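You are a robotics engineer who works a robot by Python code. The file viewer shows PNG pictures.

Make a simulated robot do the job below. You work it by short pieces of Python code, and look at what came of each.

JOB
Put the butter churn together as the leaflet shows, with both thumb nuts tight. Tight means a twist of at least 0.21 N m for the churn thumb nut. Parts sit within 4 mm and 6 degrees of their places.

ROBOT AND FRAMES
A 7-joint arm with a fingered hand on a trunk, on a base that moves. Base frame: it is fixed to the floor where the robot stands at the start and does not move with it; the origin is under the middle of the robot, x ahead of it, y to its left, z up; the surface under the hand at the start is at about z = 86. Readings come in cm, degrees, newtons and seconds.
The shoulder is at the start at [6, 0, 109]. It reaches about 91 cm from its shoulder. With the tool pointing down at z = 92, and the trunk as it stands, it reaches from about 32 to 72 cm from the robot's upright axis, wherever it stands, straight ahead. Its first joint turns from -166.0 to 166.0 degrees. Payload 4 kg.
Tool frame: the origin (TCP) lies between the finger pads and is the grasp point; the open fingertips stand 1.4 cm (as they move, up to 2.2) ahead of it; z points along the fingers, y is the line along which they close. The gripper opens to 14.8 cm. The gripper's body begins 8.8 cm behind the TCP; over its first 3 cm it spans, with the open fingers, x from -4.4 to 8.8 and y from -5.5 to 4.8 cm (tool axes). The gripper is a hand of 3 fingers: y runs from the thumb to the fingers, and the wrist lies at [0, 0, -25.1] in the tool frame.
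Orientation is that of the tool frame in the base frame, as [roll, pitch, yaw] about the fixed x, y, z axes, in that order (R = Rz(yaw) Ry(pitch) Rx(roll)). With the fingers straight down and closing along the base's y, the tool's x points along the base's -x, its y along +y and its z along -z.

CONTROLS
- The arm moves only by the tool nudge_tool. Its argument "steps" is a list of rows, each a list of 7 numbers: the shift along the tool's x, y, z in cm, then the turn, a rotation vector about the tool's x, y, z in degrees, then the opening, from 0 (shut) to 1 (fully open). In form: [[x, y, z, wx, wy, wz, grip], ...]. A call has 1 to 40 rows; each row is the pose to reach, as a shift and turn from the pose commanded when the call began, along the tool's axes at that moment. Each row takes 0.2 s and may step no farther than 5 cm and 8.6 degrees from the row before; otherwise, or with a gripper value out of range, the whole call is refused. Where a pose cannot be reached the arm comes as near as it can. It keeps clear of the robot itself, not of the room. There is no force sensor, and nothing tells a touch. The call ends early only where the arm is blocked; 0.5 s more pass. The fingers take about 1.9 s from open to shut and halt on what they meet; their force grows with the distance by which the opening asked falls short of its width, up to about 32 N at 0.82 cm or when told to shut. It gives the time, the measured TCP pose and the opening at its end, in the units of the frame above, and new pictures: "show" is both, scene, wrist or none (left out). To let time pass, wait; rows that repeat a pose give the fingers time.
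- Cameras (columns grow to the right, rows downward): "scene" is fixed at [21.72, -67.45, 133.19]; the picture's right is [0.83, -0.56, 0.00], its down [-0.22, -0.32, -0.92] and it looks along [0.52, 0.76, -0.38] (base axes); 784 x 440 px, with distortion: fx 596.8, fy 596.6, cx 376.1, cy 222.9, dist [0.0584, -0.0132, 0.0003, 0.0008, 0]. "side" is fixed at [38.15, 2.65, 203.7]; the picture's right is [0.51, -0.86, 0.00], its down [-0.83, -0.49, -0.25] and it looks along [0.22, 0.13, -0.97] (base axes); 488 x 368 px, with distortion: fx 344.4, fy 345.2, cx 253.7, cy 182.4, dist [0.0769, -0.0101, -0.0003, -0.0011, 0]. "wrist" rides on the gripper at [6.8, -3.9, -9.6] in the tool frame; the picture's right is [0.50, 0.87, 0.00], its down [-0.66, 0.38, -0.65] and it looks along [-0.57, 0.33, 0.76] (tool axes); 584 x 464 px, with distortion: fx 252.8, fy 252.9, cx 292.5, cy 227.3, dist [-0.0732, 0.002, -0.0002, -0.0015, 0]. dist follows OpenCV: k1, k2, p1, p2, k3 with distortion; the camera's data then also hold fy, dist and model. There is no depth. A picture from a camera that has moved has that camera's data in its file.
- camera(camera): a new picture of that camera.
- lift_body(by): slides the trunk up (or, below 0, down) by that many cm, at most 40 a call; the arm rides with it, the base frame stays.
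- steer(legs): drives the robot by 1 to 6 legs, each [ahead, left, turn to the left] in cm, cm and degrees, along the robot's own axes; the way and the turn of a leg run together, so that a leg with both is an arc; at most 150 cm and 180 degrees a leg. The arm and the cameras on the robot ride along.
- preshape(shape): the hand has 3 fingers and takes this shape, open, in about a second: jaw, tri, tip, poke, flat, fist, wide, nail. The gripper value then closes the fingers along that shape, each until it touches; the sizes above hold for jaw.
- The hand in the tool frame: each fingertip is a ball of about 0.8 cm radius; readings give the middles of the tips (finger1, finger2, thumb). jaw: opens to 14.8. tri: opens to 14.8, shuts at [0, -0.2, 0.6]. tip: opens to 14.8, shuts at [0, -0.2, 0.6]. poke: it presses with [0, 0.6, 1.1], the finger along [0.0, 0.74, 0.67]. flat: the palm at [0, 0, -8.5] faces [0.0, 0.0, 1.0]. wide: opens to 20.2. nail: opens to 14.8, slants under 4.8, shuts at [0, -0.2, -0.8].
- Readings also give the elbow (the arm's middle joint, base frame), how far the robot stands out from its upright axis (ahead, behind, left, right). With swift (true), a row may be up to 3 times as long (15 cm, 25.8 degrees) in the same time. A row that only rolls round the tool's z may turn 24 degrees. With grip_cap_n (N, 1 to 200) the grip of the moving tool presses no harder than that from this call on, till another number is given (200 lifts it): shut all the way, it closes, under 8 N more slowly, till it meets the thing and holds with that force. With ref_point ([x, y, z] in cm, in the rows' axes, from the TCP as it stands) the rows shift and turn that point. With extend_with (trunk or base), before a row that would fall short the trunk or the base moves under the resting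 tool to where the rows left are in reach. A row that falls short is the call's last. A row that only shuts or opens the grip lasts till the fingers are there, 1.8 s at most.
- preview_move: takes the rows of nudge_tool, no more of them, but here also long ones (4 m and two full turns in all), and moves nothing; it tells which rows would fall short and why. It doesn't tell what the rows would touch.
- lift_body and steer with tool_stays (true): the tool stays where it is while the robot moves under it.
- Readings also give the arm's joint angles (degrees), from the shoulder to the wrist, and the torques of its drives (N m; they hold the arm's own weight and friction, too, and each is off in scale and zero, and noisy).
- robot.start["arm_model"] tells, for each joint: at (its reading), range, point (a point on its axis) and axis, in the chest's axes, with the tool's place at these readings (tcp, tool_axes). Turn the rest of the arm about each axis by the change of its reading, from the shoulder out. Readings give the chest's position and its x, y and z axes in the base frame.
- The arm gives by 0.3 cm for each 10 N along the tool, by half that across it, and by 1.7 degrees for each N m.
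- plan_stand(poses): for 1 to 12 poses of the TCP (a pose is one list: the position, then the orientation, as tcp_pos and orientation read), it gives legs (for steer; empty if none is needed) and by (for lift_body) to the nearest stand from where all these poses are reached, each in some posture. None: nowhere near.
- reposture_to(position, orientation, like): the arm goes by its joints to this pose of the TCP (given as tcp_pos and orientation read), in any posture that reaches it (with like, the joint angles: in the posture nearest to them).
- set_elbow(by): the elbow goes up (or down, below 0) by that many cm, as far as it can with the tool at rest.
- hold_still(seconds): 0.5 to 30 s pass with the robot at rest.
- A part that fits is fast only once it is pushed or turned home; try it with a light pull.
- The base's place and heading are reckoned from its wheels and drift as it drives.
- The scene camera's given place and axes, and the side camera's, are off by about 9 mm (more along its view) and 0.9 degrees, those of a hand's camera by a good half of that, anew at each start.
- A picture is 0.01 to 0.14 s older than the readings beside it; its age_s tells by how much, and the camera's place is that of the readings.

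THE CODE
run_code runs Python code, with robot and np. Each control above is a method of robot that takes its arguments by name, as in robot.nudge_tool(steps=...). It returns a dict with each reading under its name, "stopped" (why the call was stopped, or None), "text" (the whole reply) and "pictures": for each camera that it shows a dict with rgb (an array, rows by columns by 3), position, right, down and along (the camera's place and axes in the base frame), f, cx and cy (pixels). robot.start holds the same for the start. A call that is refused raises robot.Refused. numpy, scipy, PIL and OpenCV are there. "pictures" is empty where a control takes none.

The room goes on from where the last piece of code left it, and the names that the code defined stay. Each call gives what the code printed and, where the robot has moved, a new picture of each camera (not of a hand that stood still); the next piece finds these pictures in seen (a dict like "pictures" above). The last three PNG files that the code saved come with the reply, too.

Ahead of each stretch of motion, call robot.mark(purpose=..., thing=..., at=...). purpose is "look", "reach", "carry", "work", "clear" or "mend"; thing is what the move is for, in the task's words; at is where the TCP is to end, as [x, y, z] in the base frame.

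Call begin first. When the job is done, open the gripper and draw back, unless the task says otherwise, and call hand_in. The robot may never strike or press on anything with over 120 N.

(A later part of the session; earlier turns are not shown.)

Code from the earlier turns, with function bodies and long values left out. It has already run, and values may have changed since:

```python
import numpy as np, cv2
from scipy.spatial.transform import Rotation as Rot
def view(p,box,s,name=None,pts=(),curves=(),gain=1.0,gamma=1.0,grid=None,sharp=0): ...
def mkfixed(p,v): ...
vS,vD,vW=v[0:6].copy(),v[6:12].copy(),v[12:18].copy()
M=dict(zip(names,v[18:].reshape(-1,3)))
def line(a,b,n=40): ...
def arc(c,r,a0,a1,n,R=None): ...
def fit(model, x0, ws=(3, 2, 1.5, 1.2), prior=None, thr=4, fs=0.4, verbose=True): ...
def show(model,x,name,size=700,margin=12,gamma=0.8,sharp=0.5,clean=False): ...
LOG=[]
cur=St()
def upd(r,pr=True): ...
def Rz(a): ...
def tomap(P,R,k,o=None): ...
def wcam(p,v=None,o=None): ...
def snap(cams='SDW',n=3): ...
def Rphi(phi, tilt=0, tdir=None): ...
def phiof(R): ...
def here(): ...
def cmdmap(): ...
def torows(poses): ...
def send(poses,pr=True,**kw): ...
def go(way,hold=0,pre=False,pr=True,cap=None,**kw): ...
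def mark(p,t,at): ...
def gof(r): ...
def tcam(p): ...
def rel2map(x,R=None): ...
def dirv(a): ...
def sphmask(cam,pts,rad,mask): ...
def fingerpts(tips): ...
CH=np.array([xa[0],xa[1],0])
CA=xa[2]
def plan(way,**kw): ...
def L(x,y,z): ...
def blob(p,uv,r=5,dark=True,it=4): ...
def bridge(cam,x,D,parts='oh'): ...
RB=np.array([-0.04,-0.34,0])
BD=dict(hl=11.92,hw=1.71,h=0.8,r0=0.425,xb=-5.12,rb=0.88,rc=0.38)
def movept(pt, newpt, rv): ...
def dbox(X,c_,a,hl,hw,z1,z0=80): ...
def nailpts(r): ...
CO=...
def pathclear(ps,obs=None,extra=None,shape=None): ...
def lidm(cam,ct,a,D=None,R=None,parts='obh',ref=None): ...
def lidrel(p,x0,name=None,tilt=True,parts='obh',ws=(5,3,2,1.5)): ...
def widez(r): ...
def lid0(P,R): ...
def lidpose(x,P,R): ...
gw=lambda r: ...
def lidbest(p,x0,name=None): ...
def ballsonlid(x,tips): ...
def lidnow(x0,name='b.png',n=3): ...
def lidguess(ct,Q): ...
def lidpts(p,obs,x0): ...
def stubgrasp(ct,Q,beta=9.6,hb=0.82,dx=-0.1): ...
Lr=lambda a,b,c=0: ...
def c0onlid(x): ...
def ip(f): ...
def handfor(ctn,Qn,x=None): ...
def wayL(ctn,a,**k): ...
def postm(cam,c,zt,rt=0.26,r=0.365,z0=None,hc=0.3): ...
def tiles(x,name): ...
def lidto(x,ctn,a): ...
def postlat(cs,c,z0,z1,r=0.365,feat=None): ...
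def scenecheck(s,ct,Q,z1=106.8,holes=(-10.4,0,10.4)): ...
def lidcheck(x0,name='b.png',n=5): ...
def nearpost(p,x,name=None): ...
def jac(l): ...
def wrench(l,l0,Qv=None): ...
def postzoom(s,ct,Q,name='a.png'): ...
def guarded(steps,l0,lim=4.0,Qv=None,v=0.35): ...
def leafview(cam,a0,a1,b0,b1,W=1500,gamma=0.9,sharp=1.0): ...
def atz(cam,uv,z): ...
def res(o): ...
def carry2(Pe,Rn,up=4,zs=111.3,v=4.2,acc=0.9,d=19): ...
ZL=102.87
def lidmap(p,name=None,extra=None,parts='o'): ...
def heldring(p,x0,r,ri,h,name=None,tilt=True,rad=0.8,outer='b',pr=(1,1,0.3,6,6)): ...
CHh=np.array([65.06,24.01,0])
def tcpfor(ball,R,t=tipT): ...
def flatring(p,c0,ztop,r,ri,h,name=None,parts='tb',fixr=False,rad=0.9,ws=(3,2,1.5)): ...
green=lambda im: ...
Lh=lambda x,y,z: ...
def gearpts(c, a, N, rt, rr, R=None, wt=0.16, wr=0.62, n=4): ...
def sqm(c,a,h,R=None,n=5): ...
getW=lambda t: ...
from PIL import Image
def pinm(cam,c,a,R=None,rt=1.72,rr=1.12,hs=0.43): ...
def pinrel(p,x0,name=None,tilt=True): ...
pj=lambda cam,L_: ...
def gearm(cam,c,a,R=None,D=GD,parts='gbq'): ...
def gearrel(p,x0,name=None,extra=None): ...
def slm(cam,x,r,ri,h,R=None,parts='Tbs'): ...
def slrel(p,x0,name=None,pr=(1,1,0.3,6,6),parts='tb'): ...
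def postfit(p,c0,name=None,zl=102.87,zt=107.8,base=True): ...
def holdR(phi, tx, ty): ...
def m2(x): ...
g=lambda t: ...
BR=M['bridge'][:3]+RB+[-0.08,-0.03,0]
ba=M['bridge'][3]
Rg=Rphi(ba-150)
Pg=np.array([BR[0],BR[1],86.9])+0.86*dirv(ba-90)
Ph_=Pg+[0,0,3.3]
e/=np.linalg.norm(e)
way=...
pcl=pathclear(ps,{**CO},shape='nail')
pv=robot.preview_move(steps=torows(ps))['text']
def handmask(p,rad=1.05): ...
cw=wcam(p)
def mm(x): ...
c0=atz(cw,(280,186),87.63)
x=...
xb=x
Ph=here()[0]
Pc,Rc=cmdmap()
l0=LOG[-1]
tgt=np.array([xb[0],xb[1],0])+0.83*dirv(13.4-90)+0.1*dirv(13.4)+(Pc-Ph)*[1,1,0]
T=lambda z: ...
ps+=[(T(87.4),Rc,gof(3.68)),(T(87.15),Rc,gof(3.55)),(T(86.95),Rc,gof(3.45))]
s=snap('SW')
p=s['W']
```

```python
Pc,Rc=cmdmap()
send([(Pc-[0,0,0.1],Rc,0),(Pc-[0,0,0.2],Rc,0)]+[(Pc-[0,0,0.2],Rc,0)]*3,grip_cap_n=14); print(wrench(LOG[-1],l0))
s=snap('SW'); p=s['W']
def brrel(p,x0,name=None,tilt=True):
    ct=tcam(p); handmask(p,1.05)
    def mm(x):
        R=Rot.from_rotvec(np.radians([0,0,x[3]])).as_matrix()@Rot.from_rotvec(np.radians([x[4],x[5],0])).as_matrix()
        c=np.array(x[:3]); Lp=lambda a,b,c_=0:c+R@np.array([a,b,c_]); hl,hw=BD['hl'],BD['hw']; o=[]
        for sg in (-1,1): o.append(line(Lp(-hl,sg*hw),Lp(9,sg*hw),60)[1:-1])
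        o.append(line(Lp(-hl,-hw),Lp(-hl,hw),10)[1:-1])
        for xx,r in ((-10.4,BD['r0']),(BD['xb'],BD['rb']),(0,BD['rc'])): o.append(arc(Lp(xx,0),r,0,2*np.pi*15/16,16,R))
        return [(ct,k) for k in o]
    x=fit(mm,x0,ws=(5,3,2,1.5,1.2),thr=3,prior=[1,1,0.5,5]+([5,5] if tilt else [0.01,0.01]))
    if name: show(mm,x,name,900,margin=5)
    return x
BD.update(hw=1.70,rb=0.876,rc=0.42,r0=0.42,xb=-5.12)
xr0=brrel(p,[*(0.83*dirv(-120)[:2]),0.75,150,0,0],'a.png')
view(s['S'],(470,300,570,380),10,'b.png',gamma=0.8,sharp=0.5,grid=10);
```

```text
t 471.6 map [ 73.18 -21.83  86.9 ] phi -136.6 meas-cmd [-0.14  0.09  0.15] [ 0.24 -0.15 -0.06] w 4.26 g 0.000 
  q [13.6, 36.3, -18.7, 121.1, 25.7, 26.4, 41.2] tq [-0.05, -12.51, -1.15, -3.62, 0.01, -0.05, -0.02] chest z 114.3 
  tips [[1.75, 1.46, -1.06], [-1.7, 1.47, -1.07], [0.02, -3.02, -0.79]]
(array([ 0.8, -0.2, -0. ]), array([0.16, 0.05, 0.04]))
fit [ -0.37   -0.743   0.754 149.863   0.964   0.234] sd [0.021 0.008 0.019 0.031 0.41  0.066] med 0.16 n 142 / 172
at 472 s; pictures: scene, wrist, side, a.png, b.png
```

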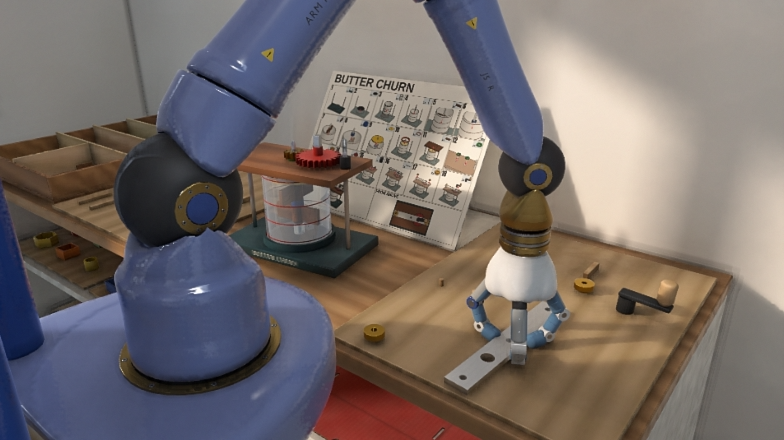

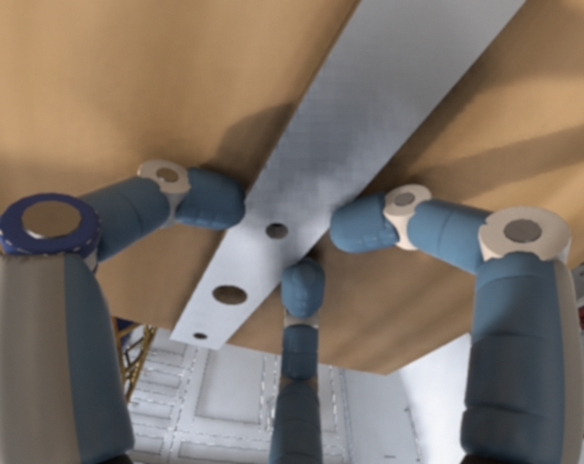

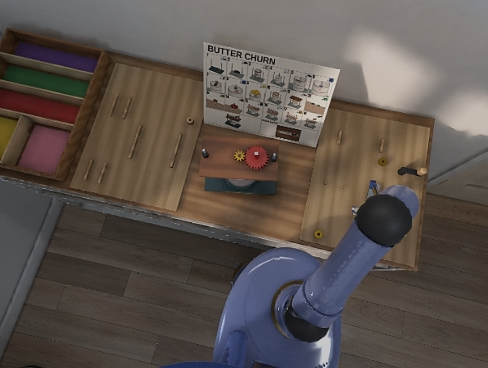

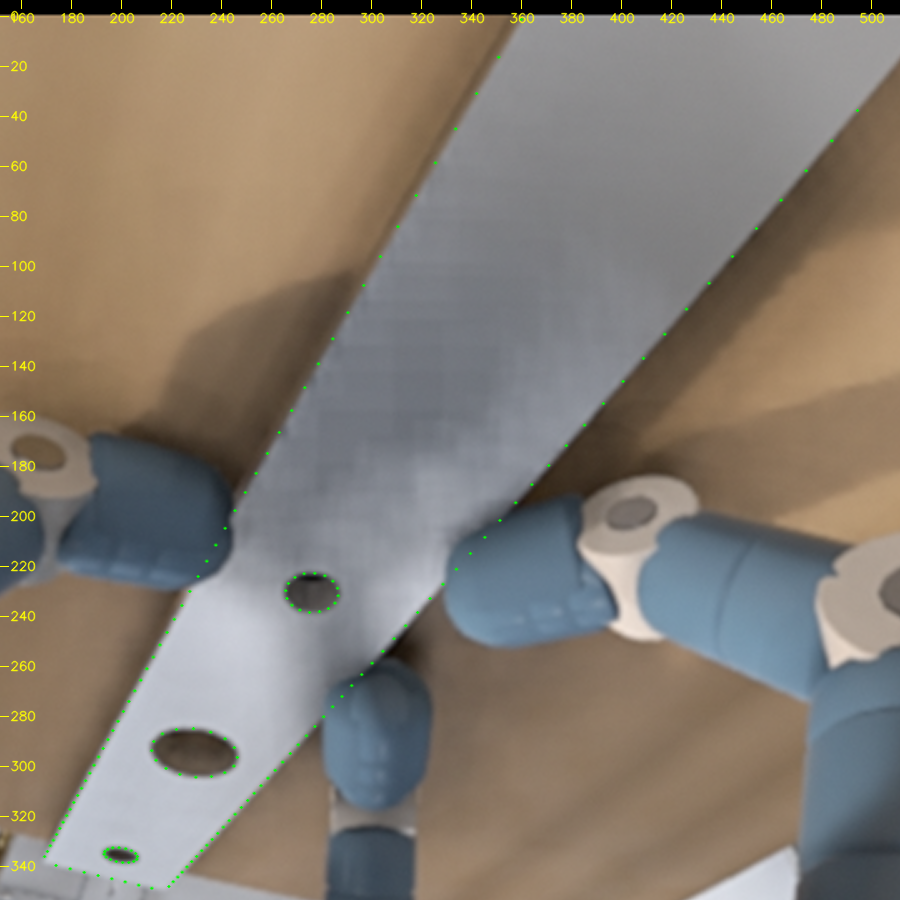

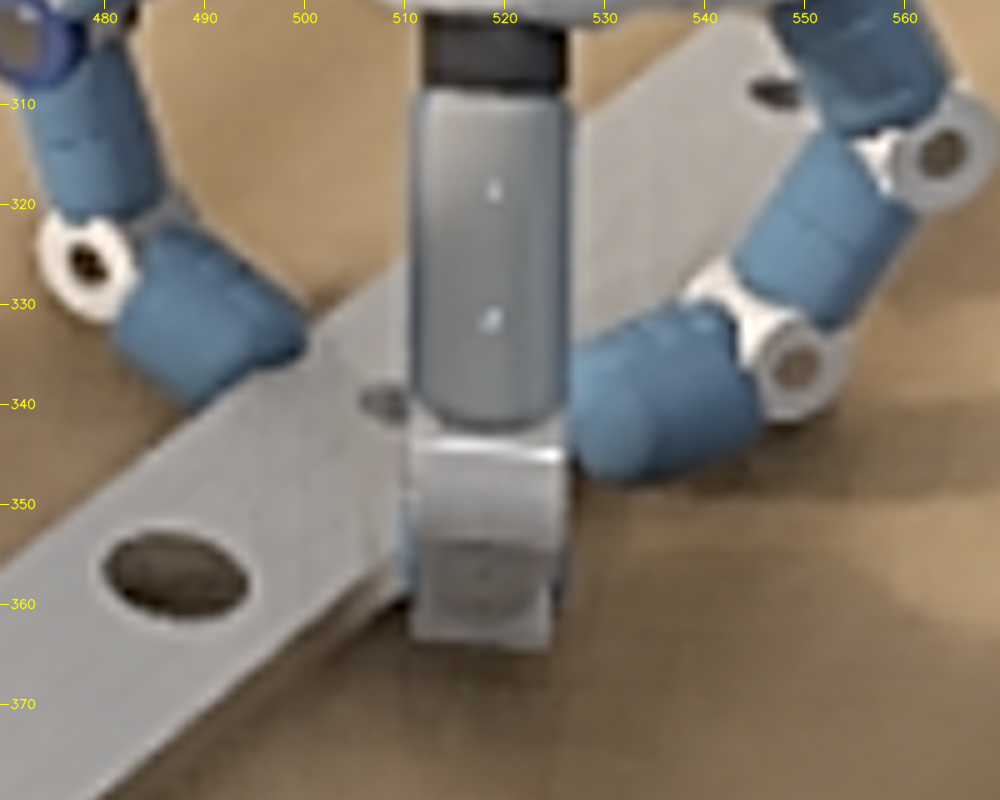

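```python
Pc,Rc=cmdmap()
mark('carry','metal bridge',Lh(0,0,105))
send([(Pc+[0,0,z],Rc,0) for z in (0.2,0.6,1.1,1.4)]); print(wrench(LOG[-1],l0))
s=snap('SW'); p=s['W']
xr=brrel(p,xr0,'a.png')
view(s['S'],(435,280,595,400),7,'b.png',gamma=0.8,sharp=0.5,grid=10);
```

```text
t 472.9 map [ 73.25 -21.87  88.25] phi -136.6 meas-cmd [-0.07  0.05  0.1 ] [ 0.24 -0.15 -0.06] w 4.21 g 0.000 
  q [12.5, 34.4, -20.0, 121.2, 24.6, 28.3, 42.2] tq [-0.66, -13.55, -1.71, -3.98, -0.06, 0.05, 0.02] chest z 114.3 
  tips [[1.55, 1.5, -1.08], [-1.7, 1.47, -1.07], [-0.02, -3.08, -0.75]]
(array([ 1.3, -0.6, -3.8]), array([ 0.39, -0.02,  0.08]))
fit [ -0.37   -0.736   0.682 149.7     2.069   0.358] sd [0.022 0.007 0.022 0.036 0.438 0.077] med 0.18 n 141 / 172
at 473 s; pictures: scene, wrist, side, a.png, b.png
```

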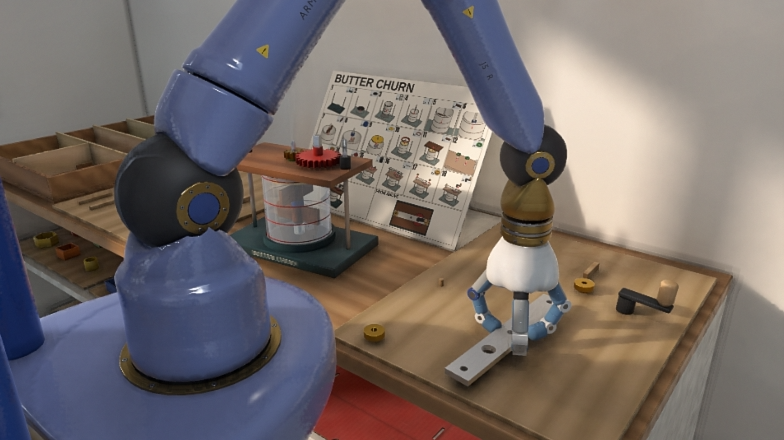

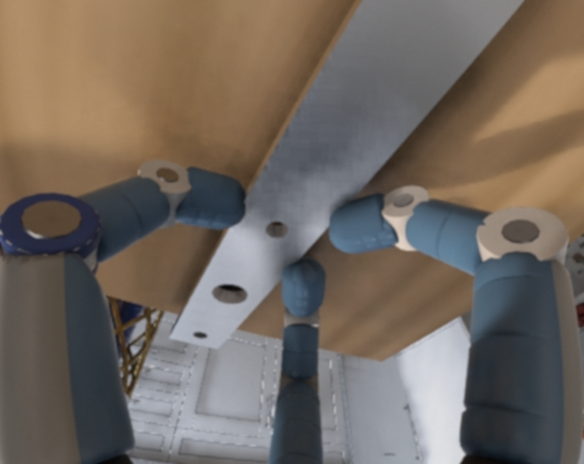

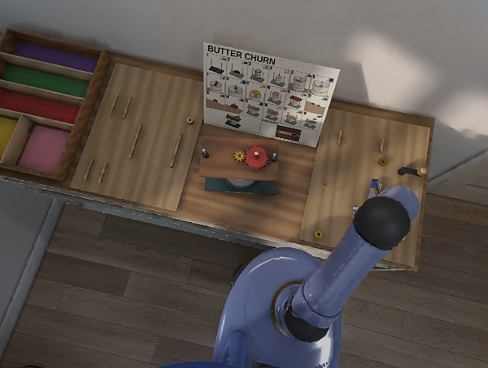

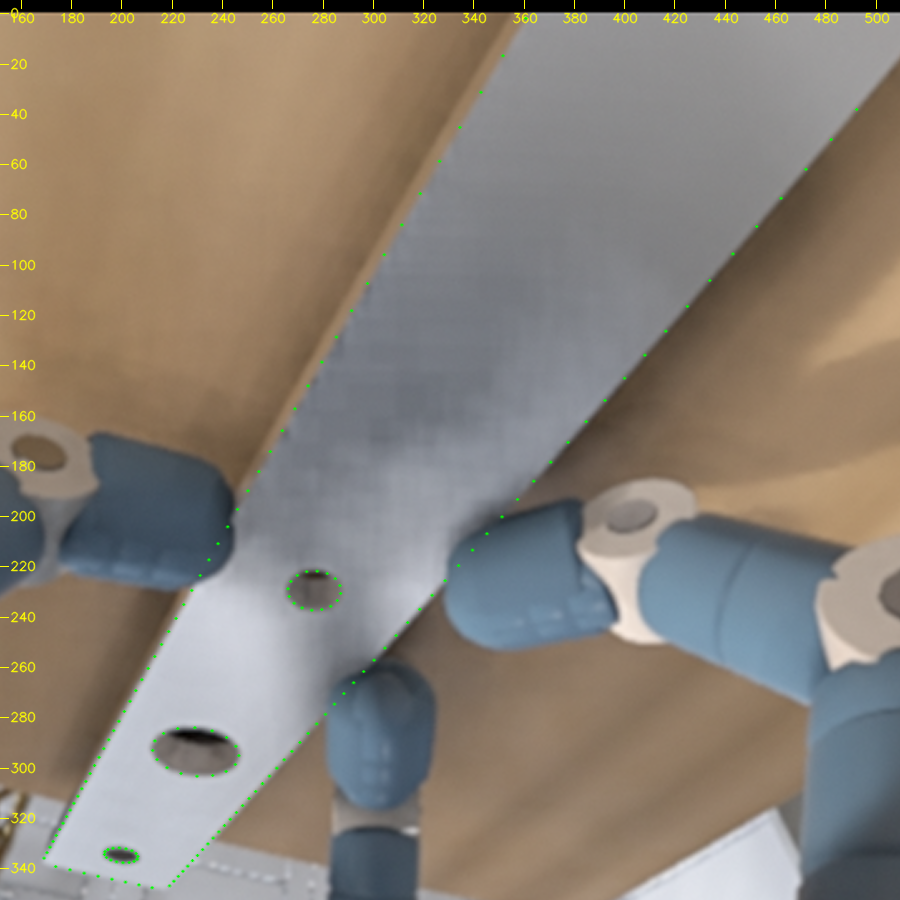

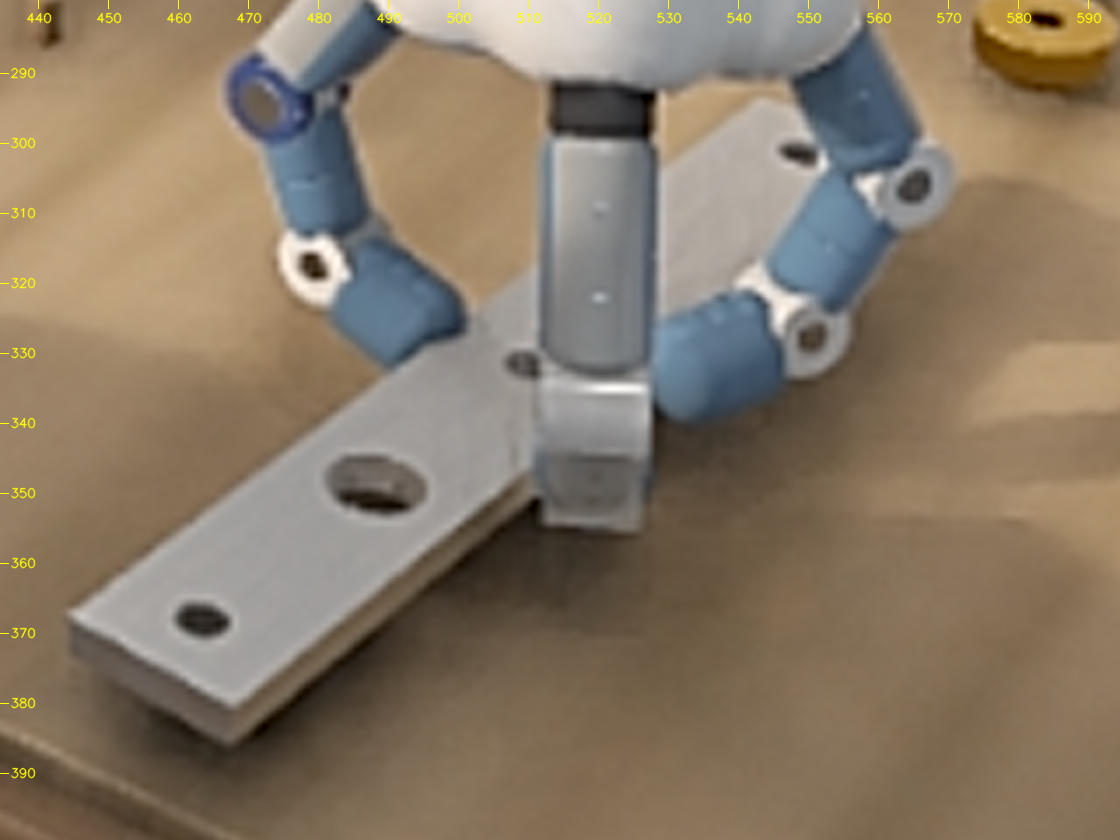

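```python
def brR(x): return Rz(x[3])@Rot.from_rotvec(np.radians([x[4],x[5],0])).as_matrix()
Rb_=brR(xr)
bx=np.array([xr[:3]+Rb_@[a,b,c] for a in np.linspace(-11.92,11.92,25) for b in (-1.7,0,1.7) for c in (0,-0.8)])@Rphi(0)   # tool frame
# wanted: bridge x axis along 116.45 deg, level
Rn=Rz(116.45)@brR([0,0,0,xr[3],xr[4]*0.6,xr[5]]).T@Rphi(0); print(phiof(Rn))
Cb=np.array([65.03,24.13,110.0]); Pe=Cb-rel2map(xr[:3],Rn)+[0.05,0.0,0]
Pc,Rc=cmdmap()
way=[dict(P=Pc+[0,0,7],b=4),dict(P=np.array([70.5,-8,110.6]),R=Rphi(-85),b=9),dict(P=Pe+[0.6,-3,1.2],R=Rn,b=2),dict(P=Pe)]
ps=plan(way,v=3.2,acc=0.45,wmax=6.5)
CO2=dict(CO); CO2['lid']=lambda X:dbox(X,CHh,CA,12.0,6.5,102.9)
pcl=pathclear([(P,R,gof(2.8)) for P,R,g in ps],CO2,extra=bx,shape='nail'); print(len(ps),pcl)
pv=robot.preview_move(steps=torows(ps))['text']; print(pv[:300])
for i,(P,R,g) in enumerate(ps): print(i,P.round(1),round(phiof(R)))
```

```text
-33.25387501140563
26 {'postL': (1.3, 25), 'postR': (1.3, 25), 'shaft': (2.9, 25), 'jar': (7.18, 25), 'leaf': (19.33, 8), 'wall': (28.32, 6), 'gear': (1.4, 25), 'lid': (6.18, 25)}
every row is in reach
fingertips at the last pose, as now bent (base frame): [[68.0, 27.0, 110.5], [69.5, 24.1, 110.5], [64.7, 23.5, 110.1]]
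0 [ 73.3 -21.9  89. ] -137
1 [ 73.3 -21.9  90.2] -137
2 [ 73.3 -21.9  91.9] -137
3 [ 73.3 -21.7  93.8] -137
4 [ 73.1 -21.   95.9] -134
5 [ 72.8 -19.5  97.8] -128
6 [ 72.5 -17.8  99.7] -121
7 [ 72.1 -16.1 101.6] -115
8 [ 71.8 -14.4 103.5] -109
9 [ 71.4 -12.6 105.4] -102
10 [ 71.1 -10.8 107.1] -96
11 [ 70.7  -8.6 108.5] -89
12 [ 70.3  -6.2 109.5] -83
13 [ 69.9  -3.6 110.2] -78
14 [ 69.5  -0.8 110.5] -72
15 [ 69.1   2.3 110.6] -67
16 [ 68.6   5.4 110.6] -62
17 [ 68.2   8.5 110.6] -56
18 [ 67.8  11.6 110.6] -51
19 [ 67.3  14.7 110.6] -45
20 [ 67.   17.5 110.5] -40
21 [ 66.6  19.8 110.5] -36
22 [ 66.4  21.7 110.4] -33
23 [ 66.1  23.  109.9] -33
24 [ 65.9  24.  109.6] -33
25 [ 65.8  24.6 109.3] -33
at 473 s; pictures: scene, wrist, side
```

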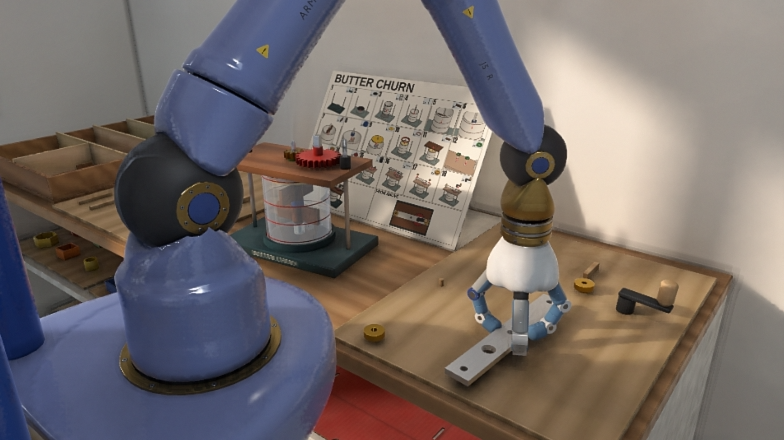

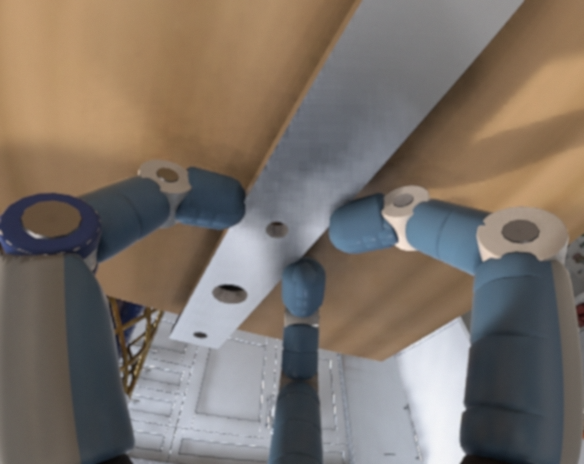

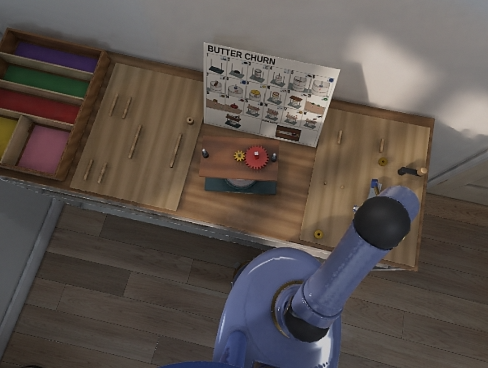

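```python
upd(robot.hold_still(seconds=2),False); print(cur.r['clock'],cur.r['fingertips'])
s=snap('W'); p=s['W']; xr2=brrel(p,xr)
```

```text
474.9 [[1.55, 1.5, -1.08], [-1.7, 1.47, -1.07], [-0.05, -3.01, -0.91]]
fit [ -0.395  -0.721   0.703 149.997   3.065   1.089] sd [0.021 0.007 0.021 0.035 0.417 0.077] med 0.18 n 141 / 172
at 475 s; pictures: scene, wrist, side
```

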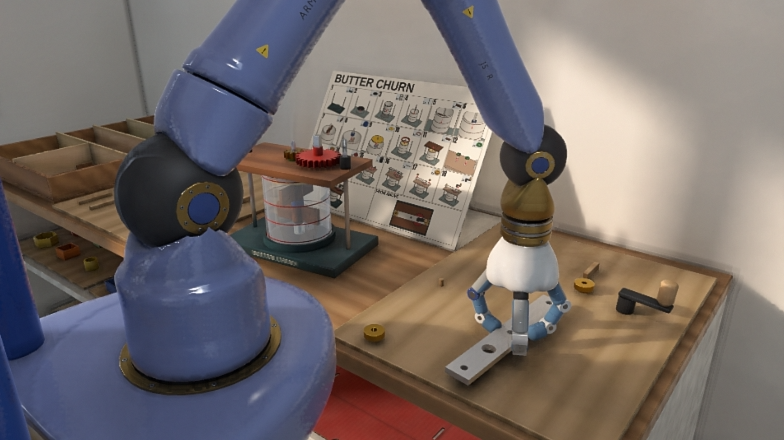

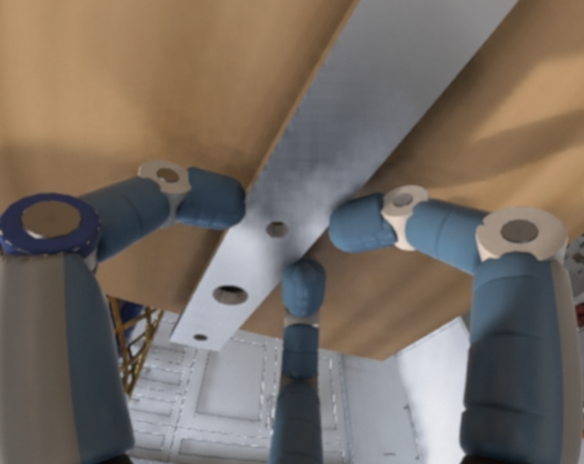

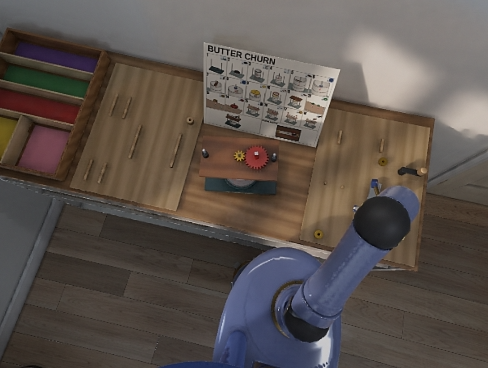

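```python
xr=xr2; Rb_=brR(xr)
bx=np.array([xr[:3]+Rb_@[a,b,c] for a in np.linspace(-11.92,11.92,25) for b in (-1.7,0,1.7) for c in (0,-0.8)])@Rphi(0)
Rn=Rz(116.45)@brR([0,0,0,xr[3],xr[4]-0.7,xr[5]]).T@Rphi(0); print(phiof(Rn))
Cb=np.array([65.03,24.13,110.1]); Pe=Cb-rel2map(xr[:3],Rn)+[0.05,0.0,0]
way=[dict(P=Pc+[0,0,7],b=4),dict(P=np.array([70.5,-8,111.0]),R=Rphi(-85),b=9),dict(P=Pe+[0.6,-3,1.4],R=Rn,b=2),dict(P=Pe)]
ps=plan(way,v=3.2,acc=0.45,wmax=6.5)
pcl=pathclear([(P,R,gof(2.8)) for P,R,g in ps],CO2,extra=bx,shape='nail'); print(len(ps),pcl)
send(ps)
s=snap(); p=s['W']
xr=brrel(p,xr,'a.png')
view(s['S'],(225,90,385,190),8,'b.png',gamma=0.8,sharp=0.5,grid=10);
```

```text
-33.55251626351799
26 {'postL': (1.4, 25), 'postR': (1.4, 25), 'shaft': (3.0, 25), 'jar': (7.22, 25), 'leaf': (19.36, 8), 'wall': (28.3, 6), 'gear': (1.5, 25), 'lid': (6.22, 25)}
t 480.3 map [ 65.84  24.61 109.46] phi -33.9 meas-cmd [0.01 0.07 0.03] [-0.06 -0.07 -0.31] w 4.14 g 0.000 
  q [-33.2, 22.6, 1.8, 90.9, -0.9, 64.0, 25.6] tq [0.07, -14.46, 0.16, -6.83, 0.07, -0.13, -0.06] chest z 114.32 
  tips [[1.55, 1.5, -1.08], [-1.7, 1.47, -1.07], [-0.05, -3.01, -0.91]]
fit [ -0.377  -0.709   0.672 149.541   4.168   1.038] sd [0.024 0.007 0.026 0.038 0.455 0.092] med 0.16 n 140 / 172
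at 480 s; pictures: scene, wrist, side, a.png, b.png
```

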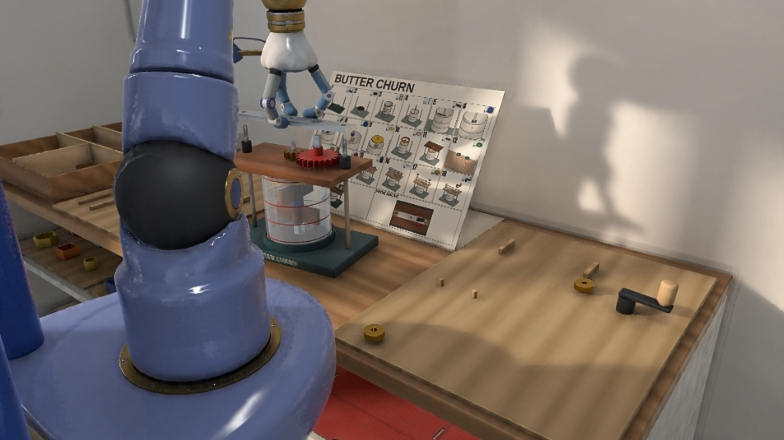

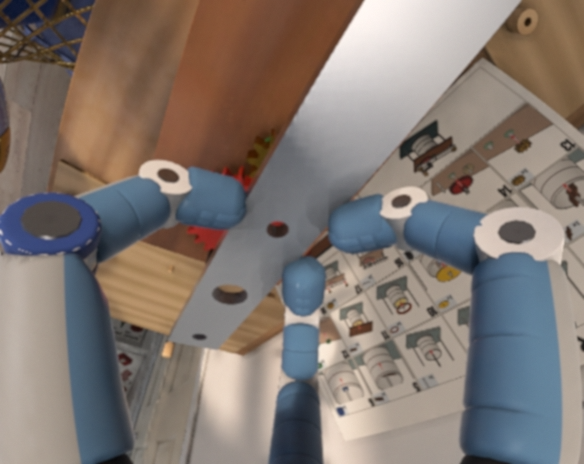

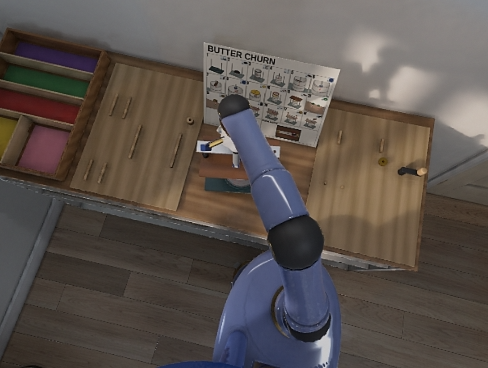

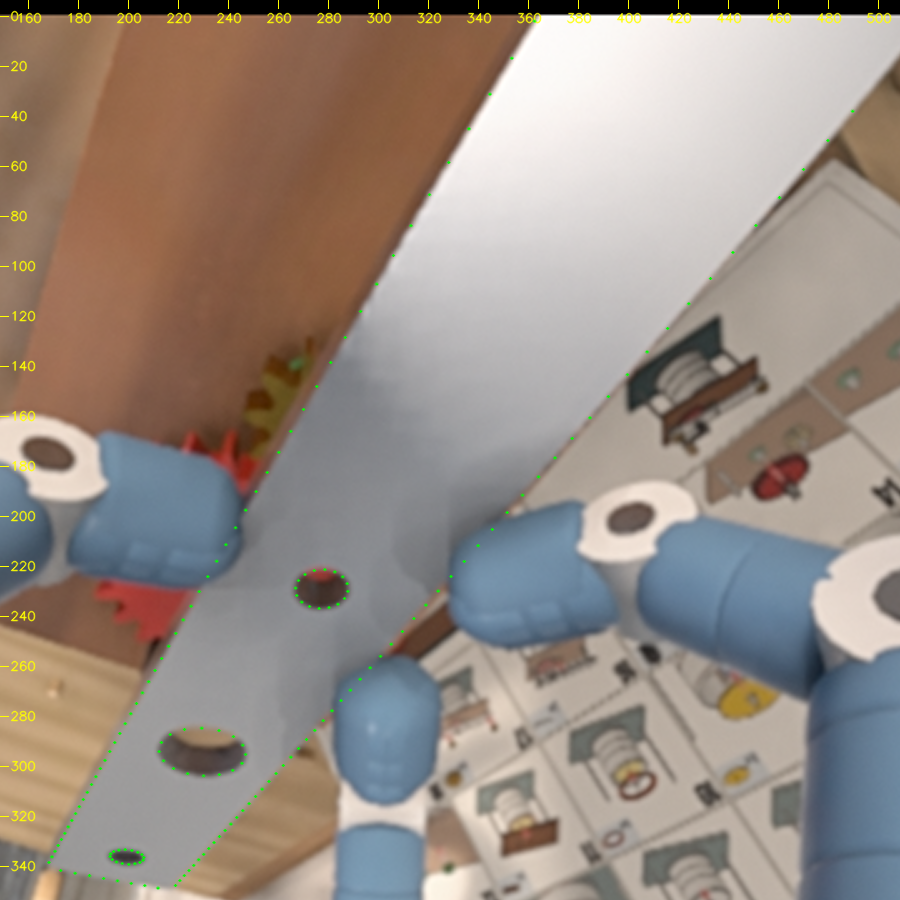

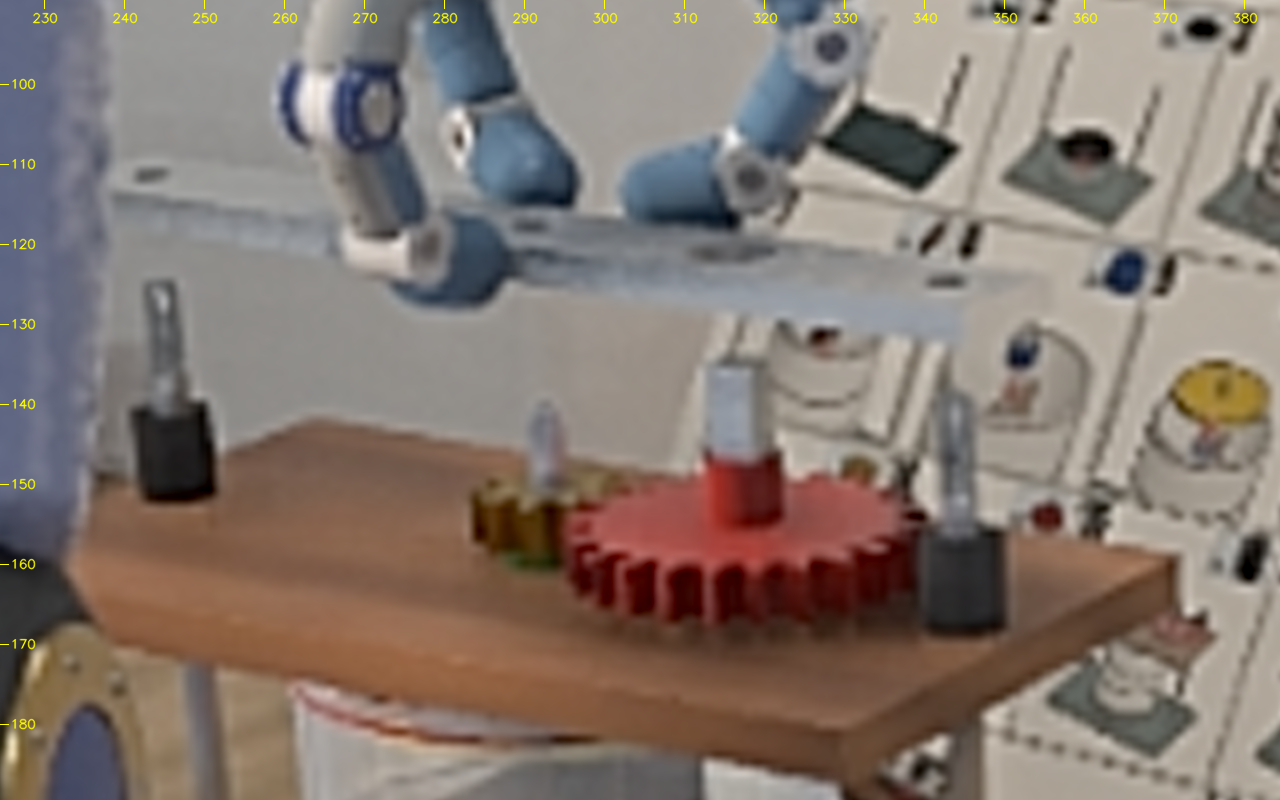

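```python
def brmap(p,xr):
    P,R=tomap(p['P2'],p['R2'],p['stand']); Q=R@Rphi(0).T
    return P+Q@xr[:3],Q@brR(xr)
def churnfit(p,xr,name=None,fixz=True):
    cw=wcam(p); handmask(p,1.05); cb,Qb=brmap(p,xr); mk=p['mask'].astype(np.uint8)
    for a0 in np.arange(-11.92,9,1.0):
        H=np.array([cb+Qb@[a,b,c] for a in (a0,a0+1.0) for b in (-1.78,1.78) for c in (0.05,-0.85)])
        cv2.fillConvexPoly(mk,cv2.convexHull(cw.proj(H).round().astype(np.int32)),1)
    p['mask']=cv2.dilate(mk,np.ones((3,3)))>0
    def mm(x):
        Q=Rz(x[3]+180); c=np.array(x[:3])
        o=lidm(cw,c,x[3],parts='o',ref=[CH[0],CH[1],ZL,CA+180])
        o+=[(cw,k) for k in gearpts(c+[0,0,1.6],x[3]+x[4],10,1.72,1.12)]
        o+=[(cw,k) for k in gearpts(c+Q@[5.14,0,1.6],x[3]+x[5],24,3.75,3.2,wt=0.2,n=3)]
        return o
    x=fit(mm,[65.05,24.05,102.87,116.45,-0.8,8.2],ws=(4,3,2,1.5,1.2),thr=3,prior=[1,1,0.02 if fixz else 0.3,2,2,1])
    if name: show(mm,x,name,1000,margin=5)
    return x
xl=churnfit(p,xr,'a.png')
cb,Qb=brmap(p,xr); Ql=Rz(xl[3])
print('bridge',cb,'rot',np.degrees(Rot.from_matrix(Ql.T@Qb).as_rotvec()))
for xx in (-10.4,0,10.4):
    h=cb+Qb@[xx,0,-0.6]; print(xx,'post-hole',Ql.T@(np.array([xl[0],xl[1],107.8])+Ql@[xx,0,0]-h))
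cs=mkfixed(s['S'],vS); s['S'].pop('mask',None)
def scenebr(s,cb,Qb,name=None):
    ps_=s['S']; cs=mkfixed(ps_,vS); ps_.pop('mask',None); out=[]; tiles=[]
    for xx in (-10.4,10.4):
        c=L(-xx,0,0); x,e,mm=postlat(cs,c,105.0,107.5,r=0.39)
        Hh=cb+Qb@[xx,0,0]+[0.22,0.03,0]; uv=blob(ps_,cs.proj(Hh),r=4.0); d=cs.ray(uv); X=cs.pos+d*((Hh-cs.pos)@d)
        lat=(X-c)@e; out.append(x[0]-lat); print(xx,'post lat %.3f r %.2f'%tuple(x),'hole lat %.3f z %.2f'%(lat,X[2]),'post-hole %.3f'%(x[0]-lat),'e in bridge frame',np.round(Rz(116.45).T@e,2))
        tiles.append(view(ps_,(uv[0]-15,uv[1]-10,uv[0]+15,uv[1]+35),16,pts=[uv],curves=[cs.proj(k) for _,k in mm(x)],gamma=0.8,sharp=0.5))
    if name: Image.fromarray(np.hstack([cv2.resize(t,(480,720)) for t in tiles])).save(name)
    return out
o=scenebr(s,cb,Qb,'b.png')
```

```text
fit [ 65.068  24.09  102.878 116.102   3.246   8.807] sd [0.013 0.036 0.028 0.129 1.236 0.422] med 0.13 n 45 / 372
bridge [ 65.168  24.126 110.026] rot [ 1.77   0.034 -0.268]
-10.4 post-hole [ 0.011  0.039 -1.633]
0 post-hole [ 0.011  0.087 -1.626]
10.4 post-hole [ 0.011  0.136 -1.619]
-10.4 post lat 0.001 r 0.38 hole lat 0.118 z 110.37 post-hole -0.118 e in bridge frame [-0.84 -0.55  0.  ]
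10.4 post lat -0.023 r 0.37 hole lat -0.135 z 109.78 post-hole 0.112 e in bridge frame [-0.74 -0.67  0.  ]
at 480 s; pictures: a.png, b.png
```

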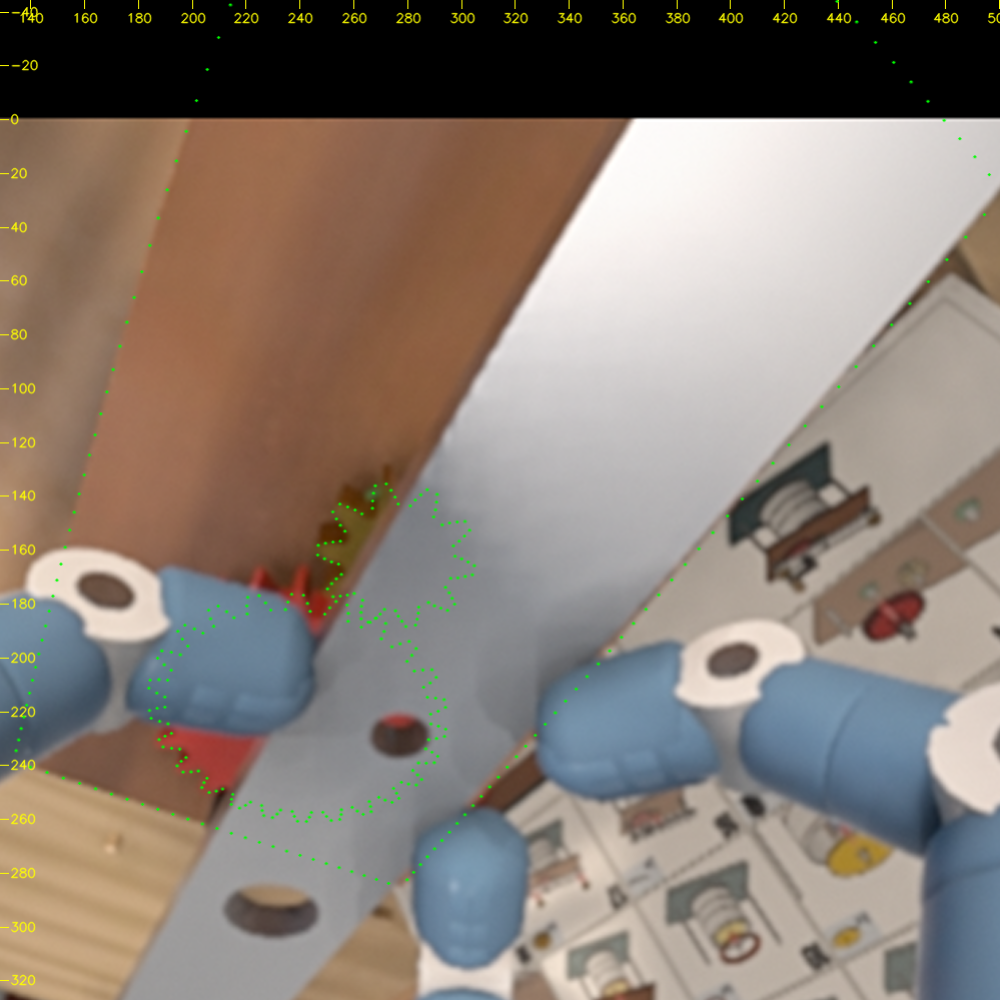

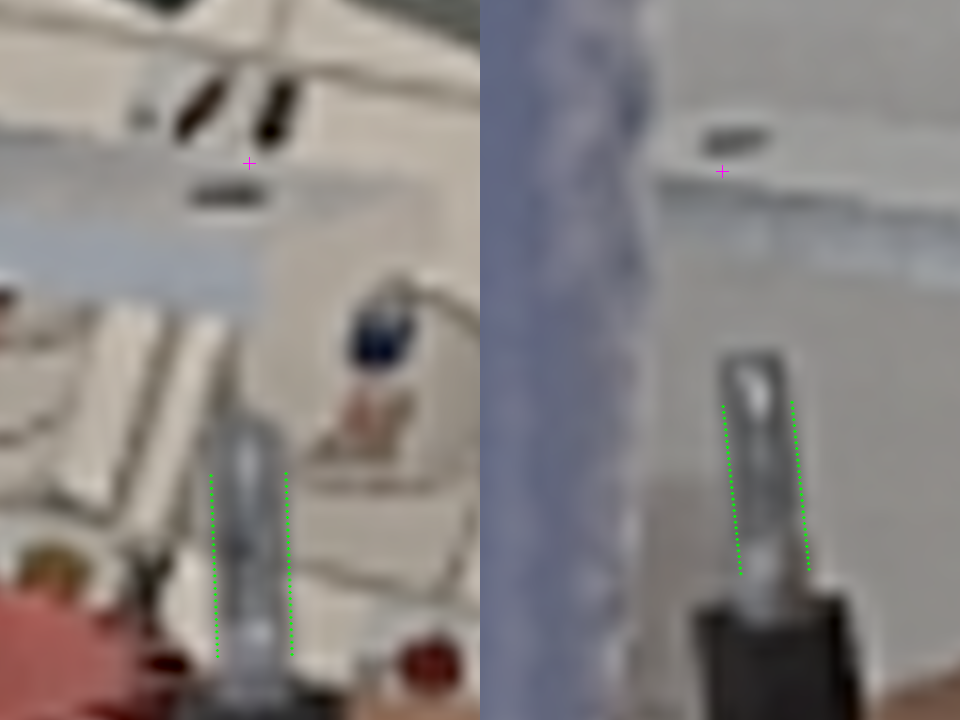

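```python
def slit(p,uv,wx=4.0,wy=1.2):
    g=p['f32'].astype(np.float32).mean(2); uv=np.array(uv,float)
    xs_,ys_=np.meshgrid(np.arange(-wx,wx+.01,0.25),np.arange(-wy,wy+.01,0.2))
    for it in range(8):
        v=cv2.remap(g,(uv[0]+xs_).astype(np.float32),(uv[1]+ys_).astype(np.float32),cv2.INTER_CUBIC)
        bg=np.minimum(v[:,:2].mean(),v[:,-2:].mean()); w=np.clip(bg-v-0.25*(bg-v.min()),0,None)
        uv=uv+[(w*xs_).sum()/w.sum(),(w*ys_).sum()/w.sum()]
    return uv
def scenebr(s,cb,Qb,name=None,off=(0.22,0.03,0)):
    ps_=s['S']; cs=mkfixed(ps_,vS); ps_.pop('mask',None); out=[]; tiles=[]
    for xx in (-10.4,10.4):
        c=L(-xx,0,0); x,e,mm=postlat(cs,c,105.0,107.5,r=0.39)
        Hh=cb+Qb@[xx,0,0]+off; uv=slit(ps_,cs.proj(Hh)); d=cs.ray(uv); X=cs.pos+d*((Hh-cs.pos)@d)
        lat=(X-c)@e; out.append(x[0]-lat); print(xx,'post lat %.3f r %.2f'%tuple(x),'hole lat %.3f z %.2f'%(lat,X[2]),'post-hole %.3f'%(x[0]-lat),'e in bridge frame',np.round(Rz(116.45).T@e,2))
        tiles.append(view(ps_,(uv[0]-15,uv[1]-10,uv[0]+15,uv[1]+35),16,pts=[uv],curves=[cs.proj(k) for _,k in mm(x)],gamma=0.8,sharp=0.5))
    if name: Image.fromarray(np.hstack([cv2.resize(t,(480,720)) for t in tiles])).save(name)
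    return out
o=scenebr(s,cb,Qb,'b.png')
```

```text
-10.4 post lat 0.001 r 0.38 hole lat -0.089 z 110.08 post-hole 0.089 e in bridge frame [-0.84 -0.55  0.  ]
10.4 post lat -0.023 r 0.37 hole lat 0.006 z 110.07 post-hole -0.028 e in bridge frame [-0.74 -0.67  0.  ]
at 480 s; pictures: b.png
```

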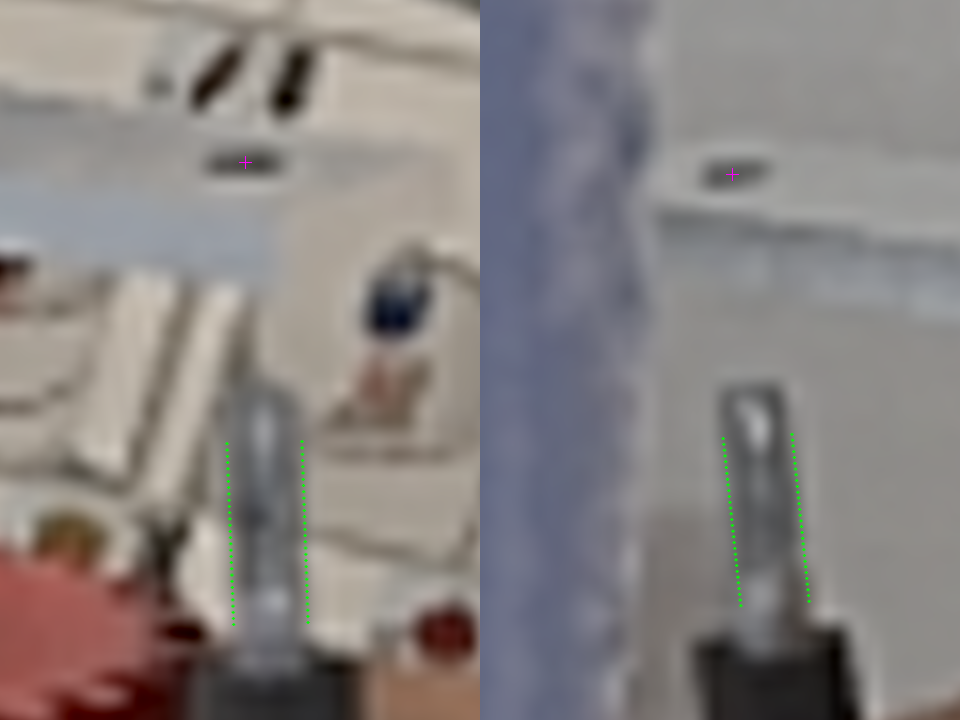

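```python
Qc=Rz(116.45)
w=movept(cb,cb+Qc@np.array([-0.06,0.075,-1.15]),Qc@np.array([-1.5,0,0.4]))
go([w],v=0.5,acc=0.25)
s=snap('SW'); p=s['W']; l0=LOG[-1]
xr=brrel(p,xr); xl=churnfit(p,xr,'a.png')
cb,Qb=brmap(p,xr); Ql=Rz(xl[3])
print('bridge',cb,'rot',np.degrees(Rot.from_matrix(Ql.T@Qb).as_rotvec()))
for xx in (-10.4,0,10.4):
    h=cb+Qb@[xx,0,-0.6]; print(xx,'post-hole',Ql.T@(np.array([xl[0],xl[1],107.8])+Ql@[xx,0,0]-h))
o=scenebr(s,cb,Qb,'b.png')
```

```text
t 481.3 map [ 65.78  24.34 108.28] phi -33.1 meas-cmd [-0.02 -0.12 -0.02] [ 0.21 -0.15  0.06] w 4.14 g 0.000 
  q [-33.4, 22.0, 1.8, 93.9, -1.4, 59.9, 25.5] tq [-0.41, -13.38, 0.25, -7.33, 0.04, -0.19, 0.0] chest z 114.32 
  tips [[1.51, 1.49, -1.12], [-1.7, 1.47, -1.07], [-0.05, -3.01, -0.91]]
fit [ -0.377  -0.708   0.671 149.477   3.853   1.091] sd [0.024 0.008 0.025 0.042 0.48  0.095] med 0.18 n 136 / 172
fit [ 65.006  24.04  102.752 116.406   1.396   8.405] sd [0.012 0.015 0.012 0.089 0.897 0.471] med 0.21 n 65 / 372
bridge [ 65.033  23.995 108.812] rot [-0.093 -0.272 -0.159]
-10.4 post-hole [ 0.049 -0.024 -0.363]
0 post-hole [ 0.049  0.005 -0.412]
10.4 post-hole [ 0.049  0.033 -0.462]
-10.4 post lat -0.000 r 0.37 hole lat -0.032 z 108.89 post-hole 0.031 e in bridge frame [-0.84 -0.55  0.  ]
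10.4 post lat -0.015 r 0.36 hole lat -0.051 z 108.99 post-hole 0.036 e in bridge frame [-0.74 -0.67  0.  ]
at 481 s; pictures: scene, wrist, side, a.png, b.png
```

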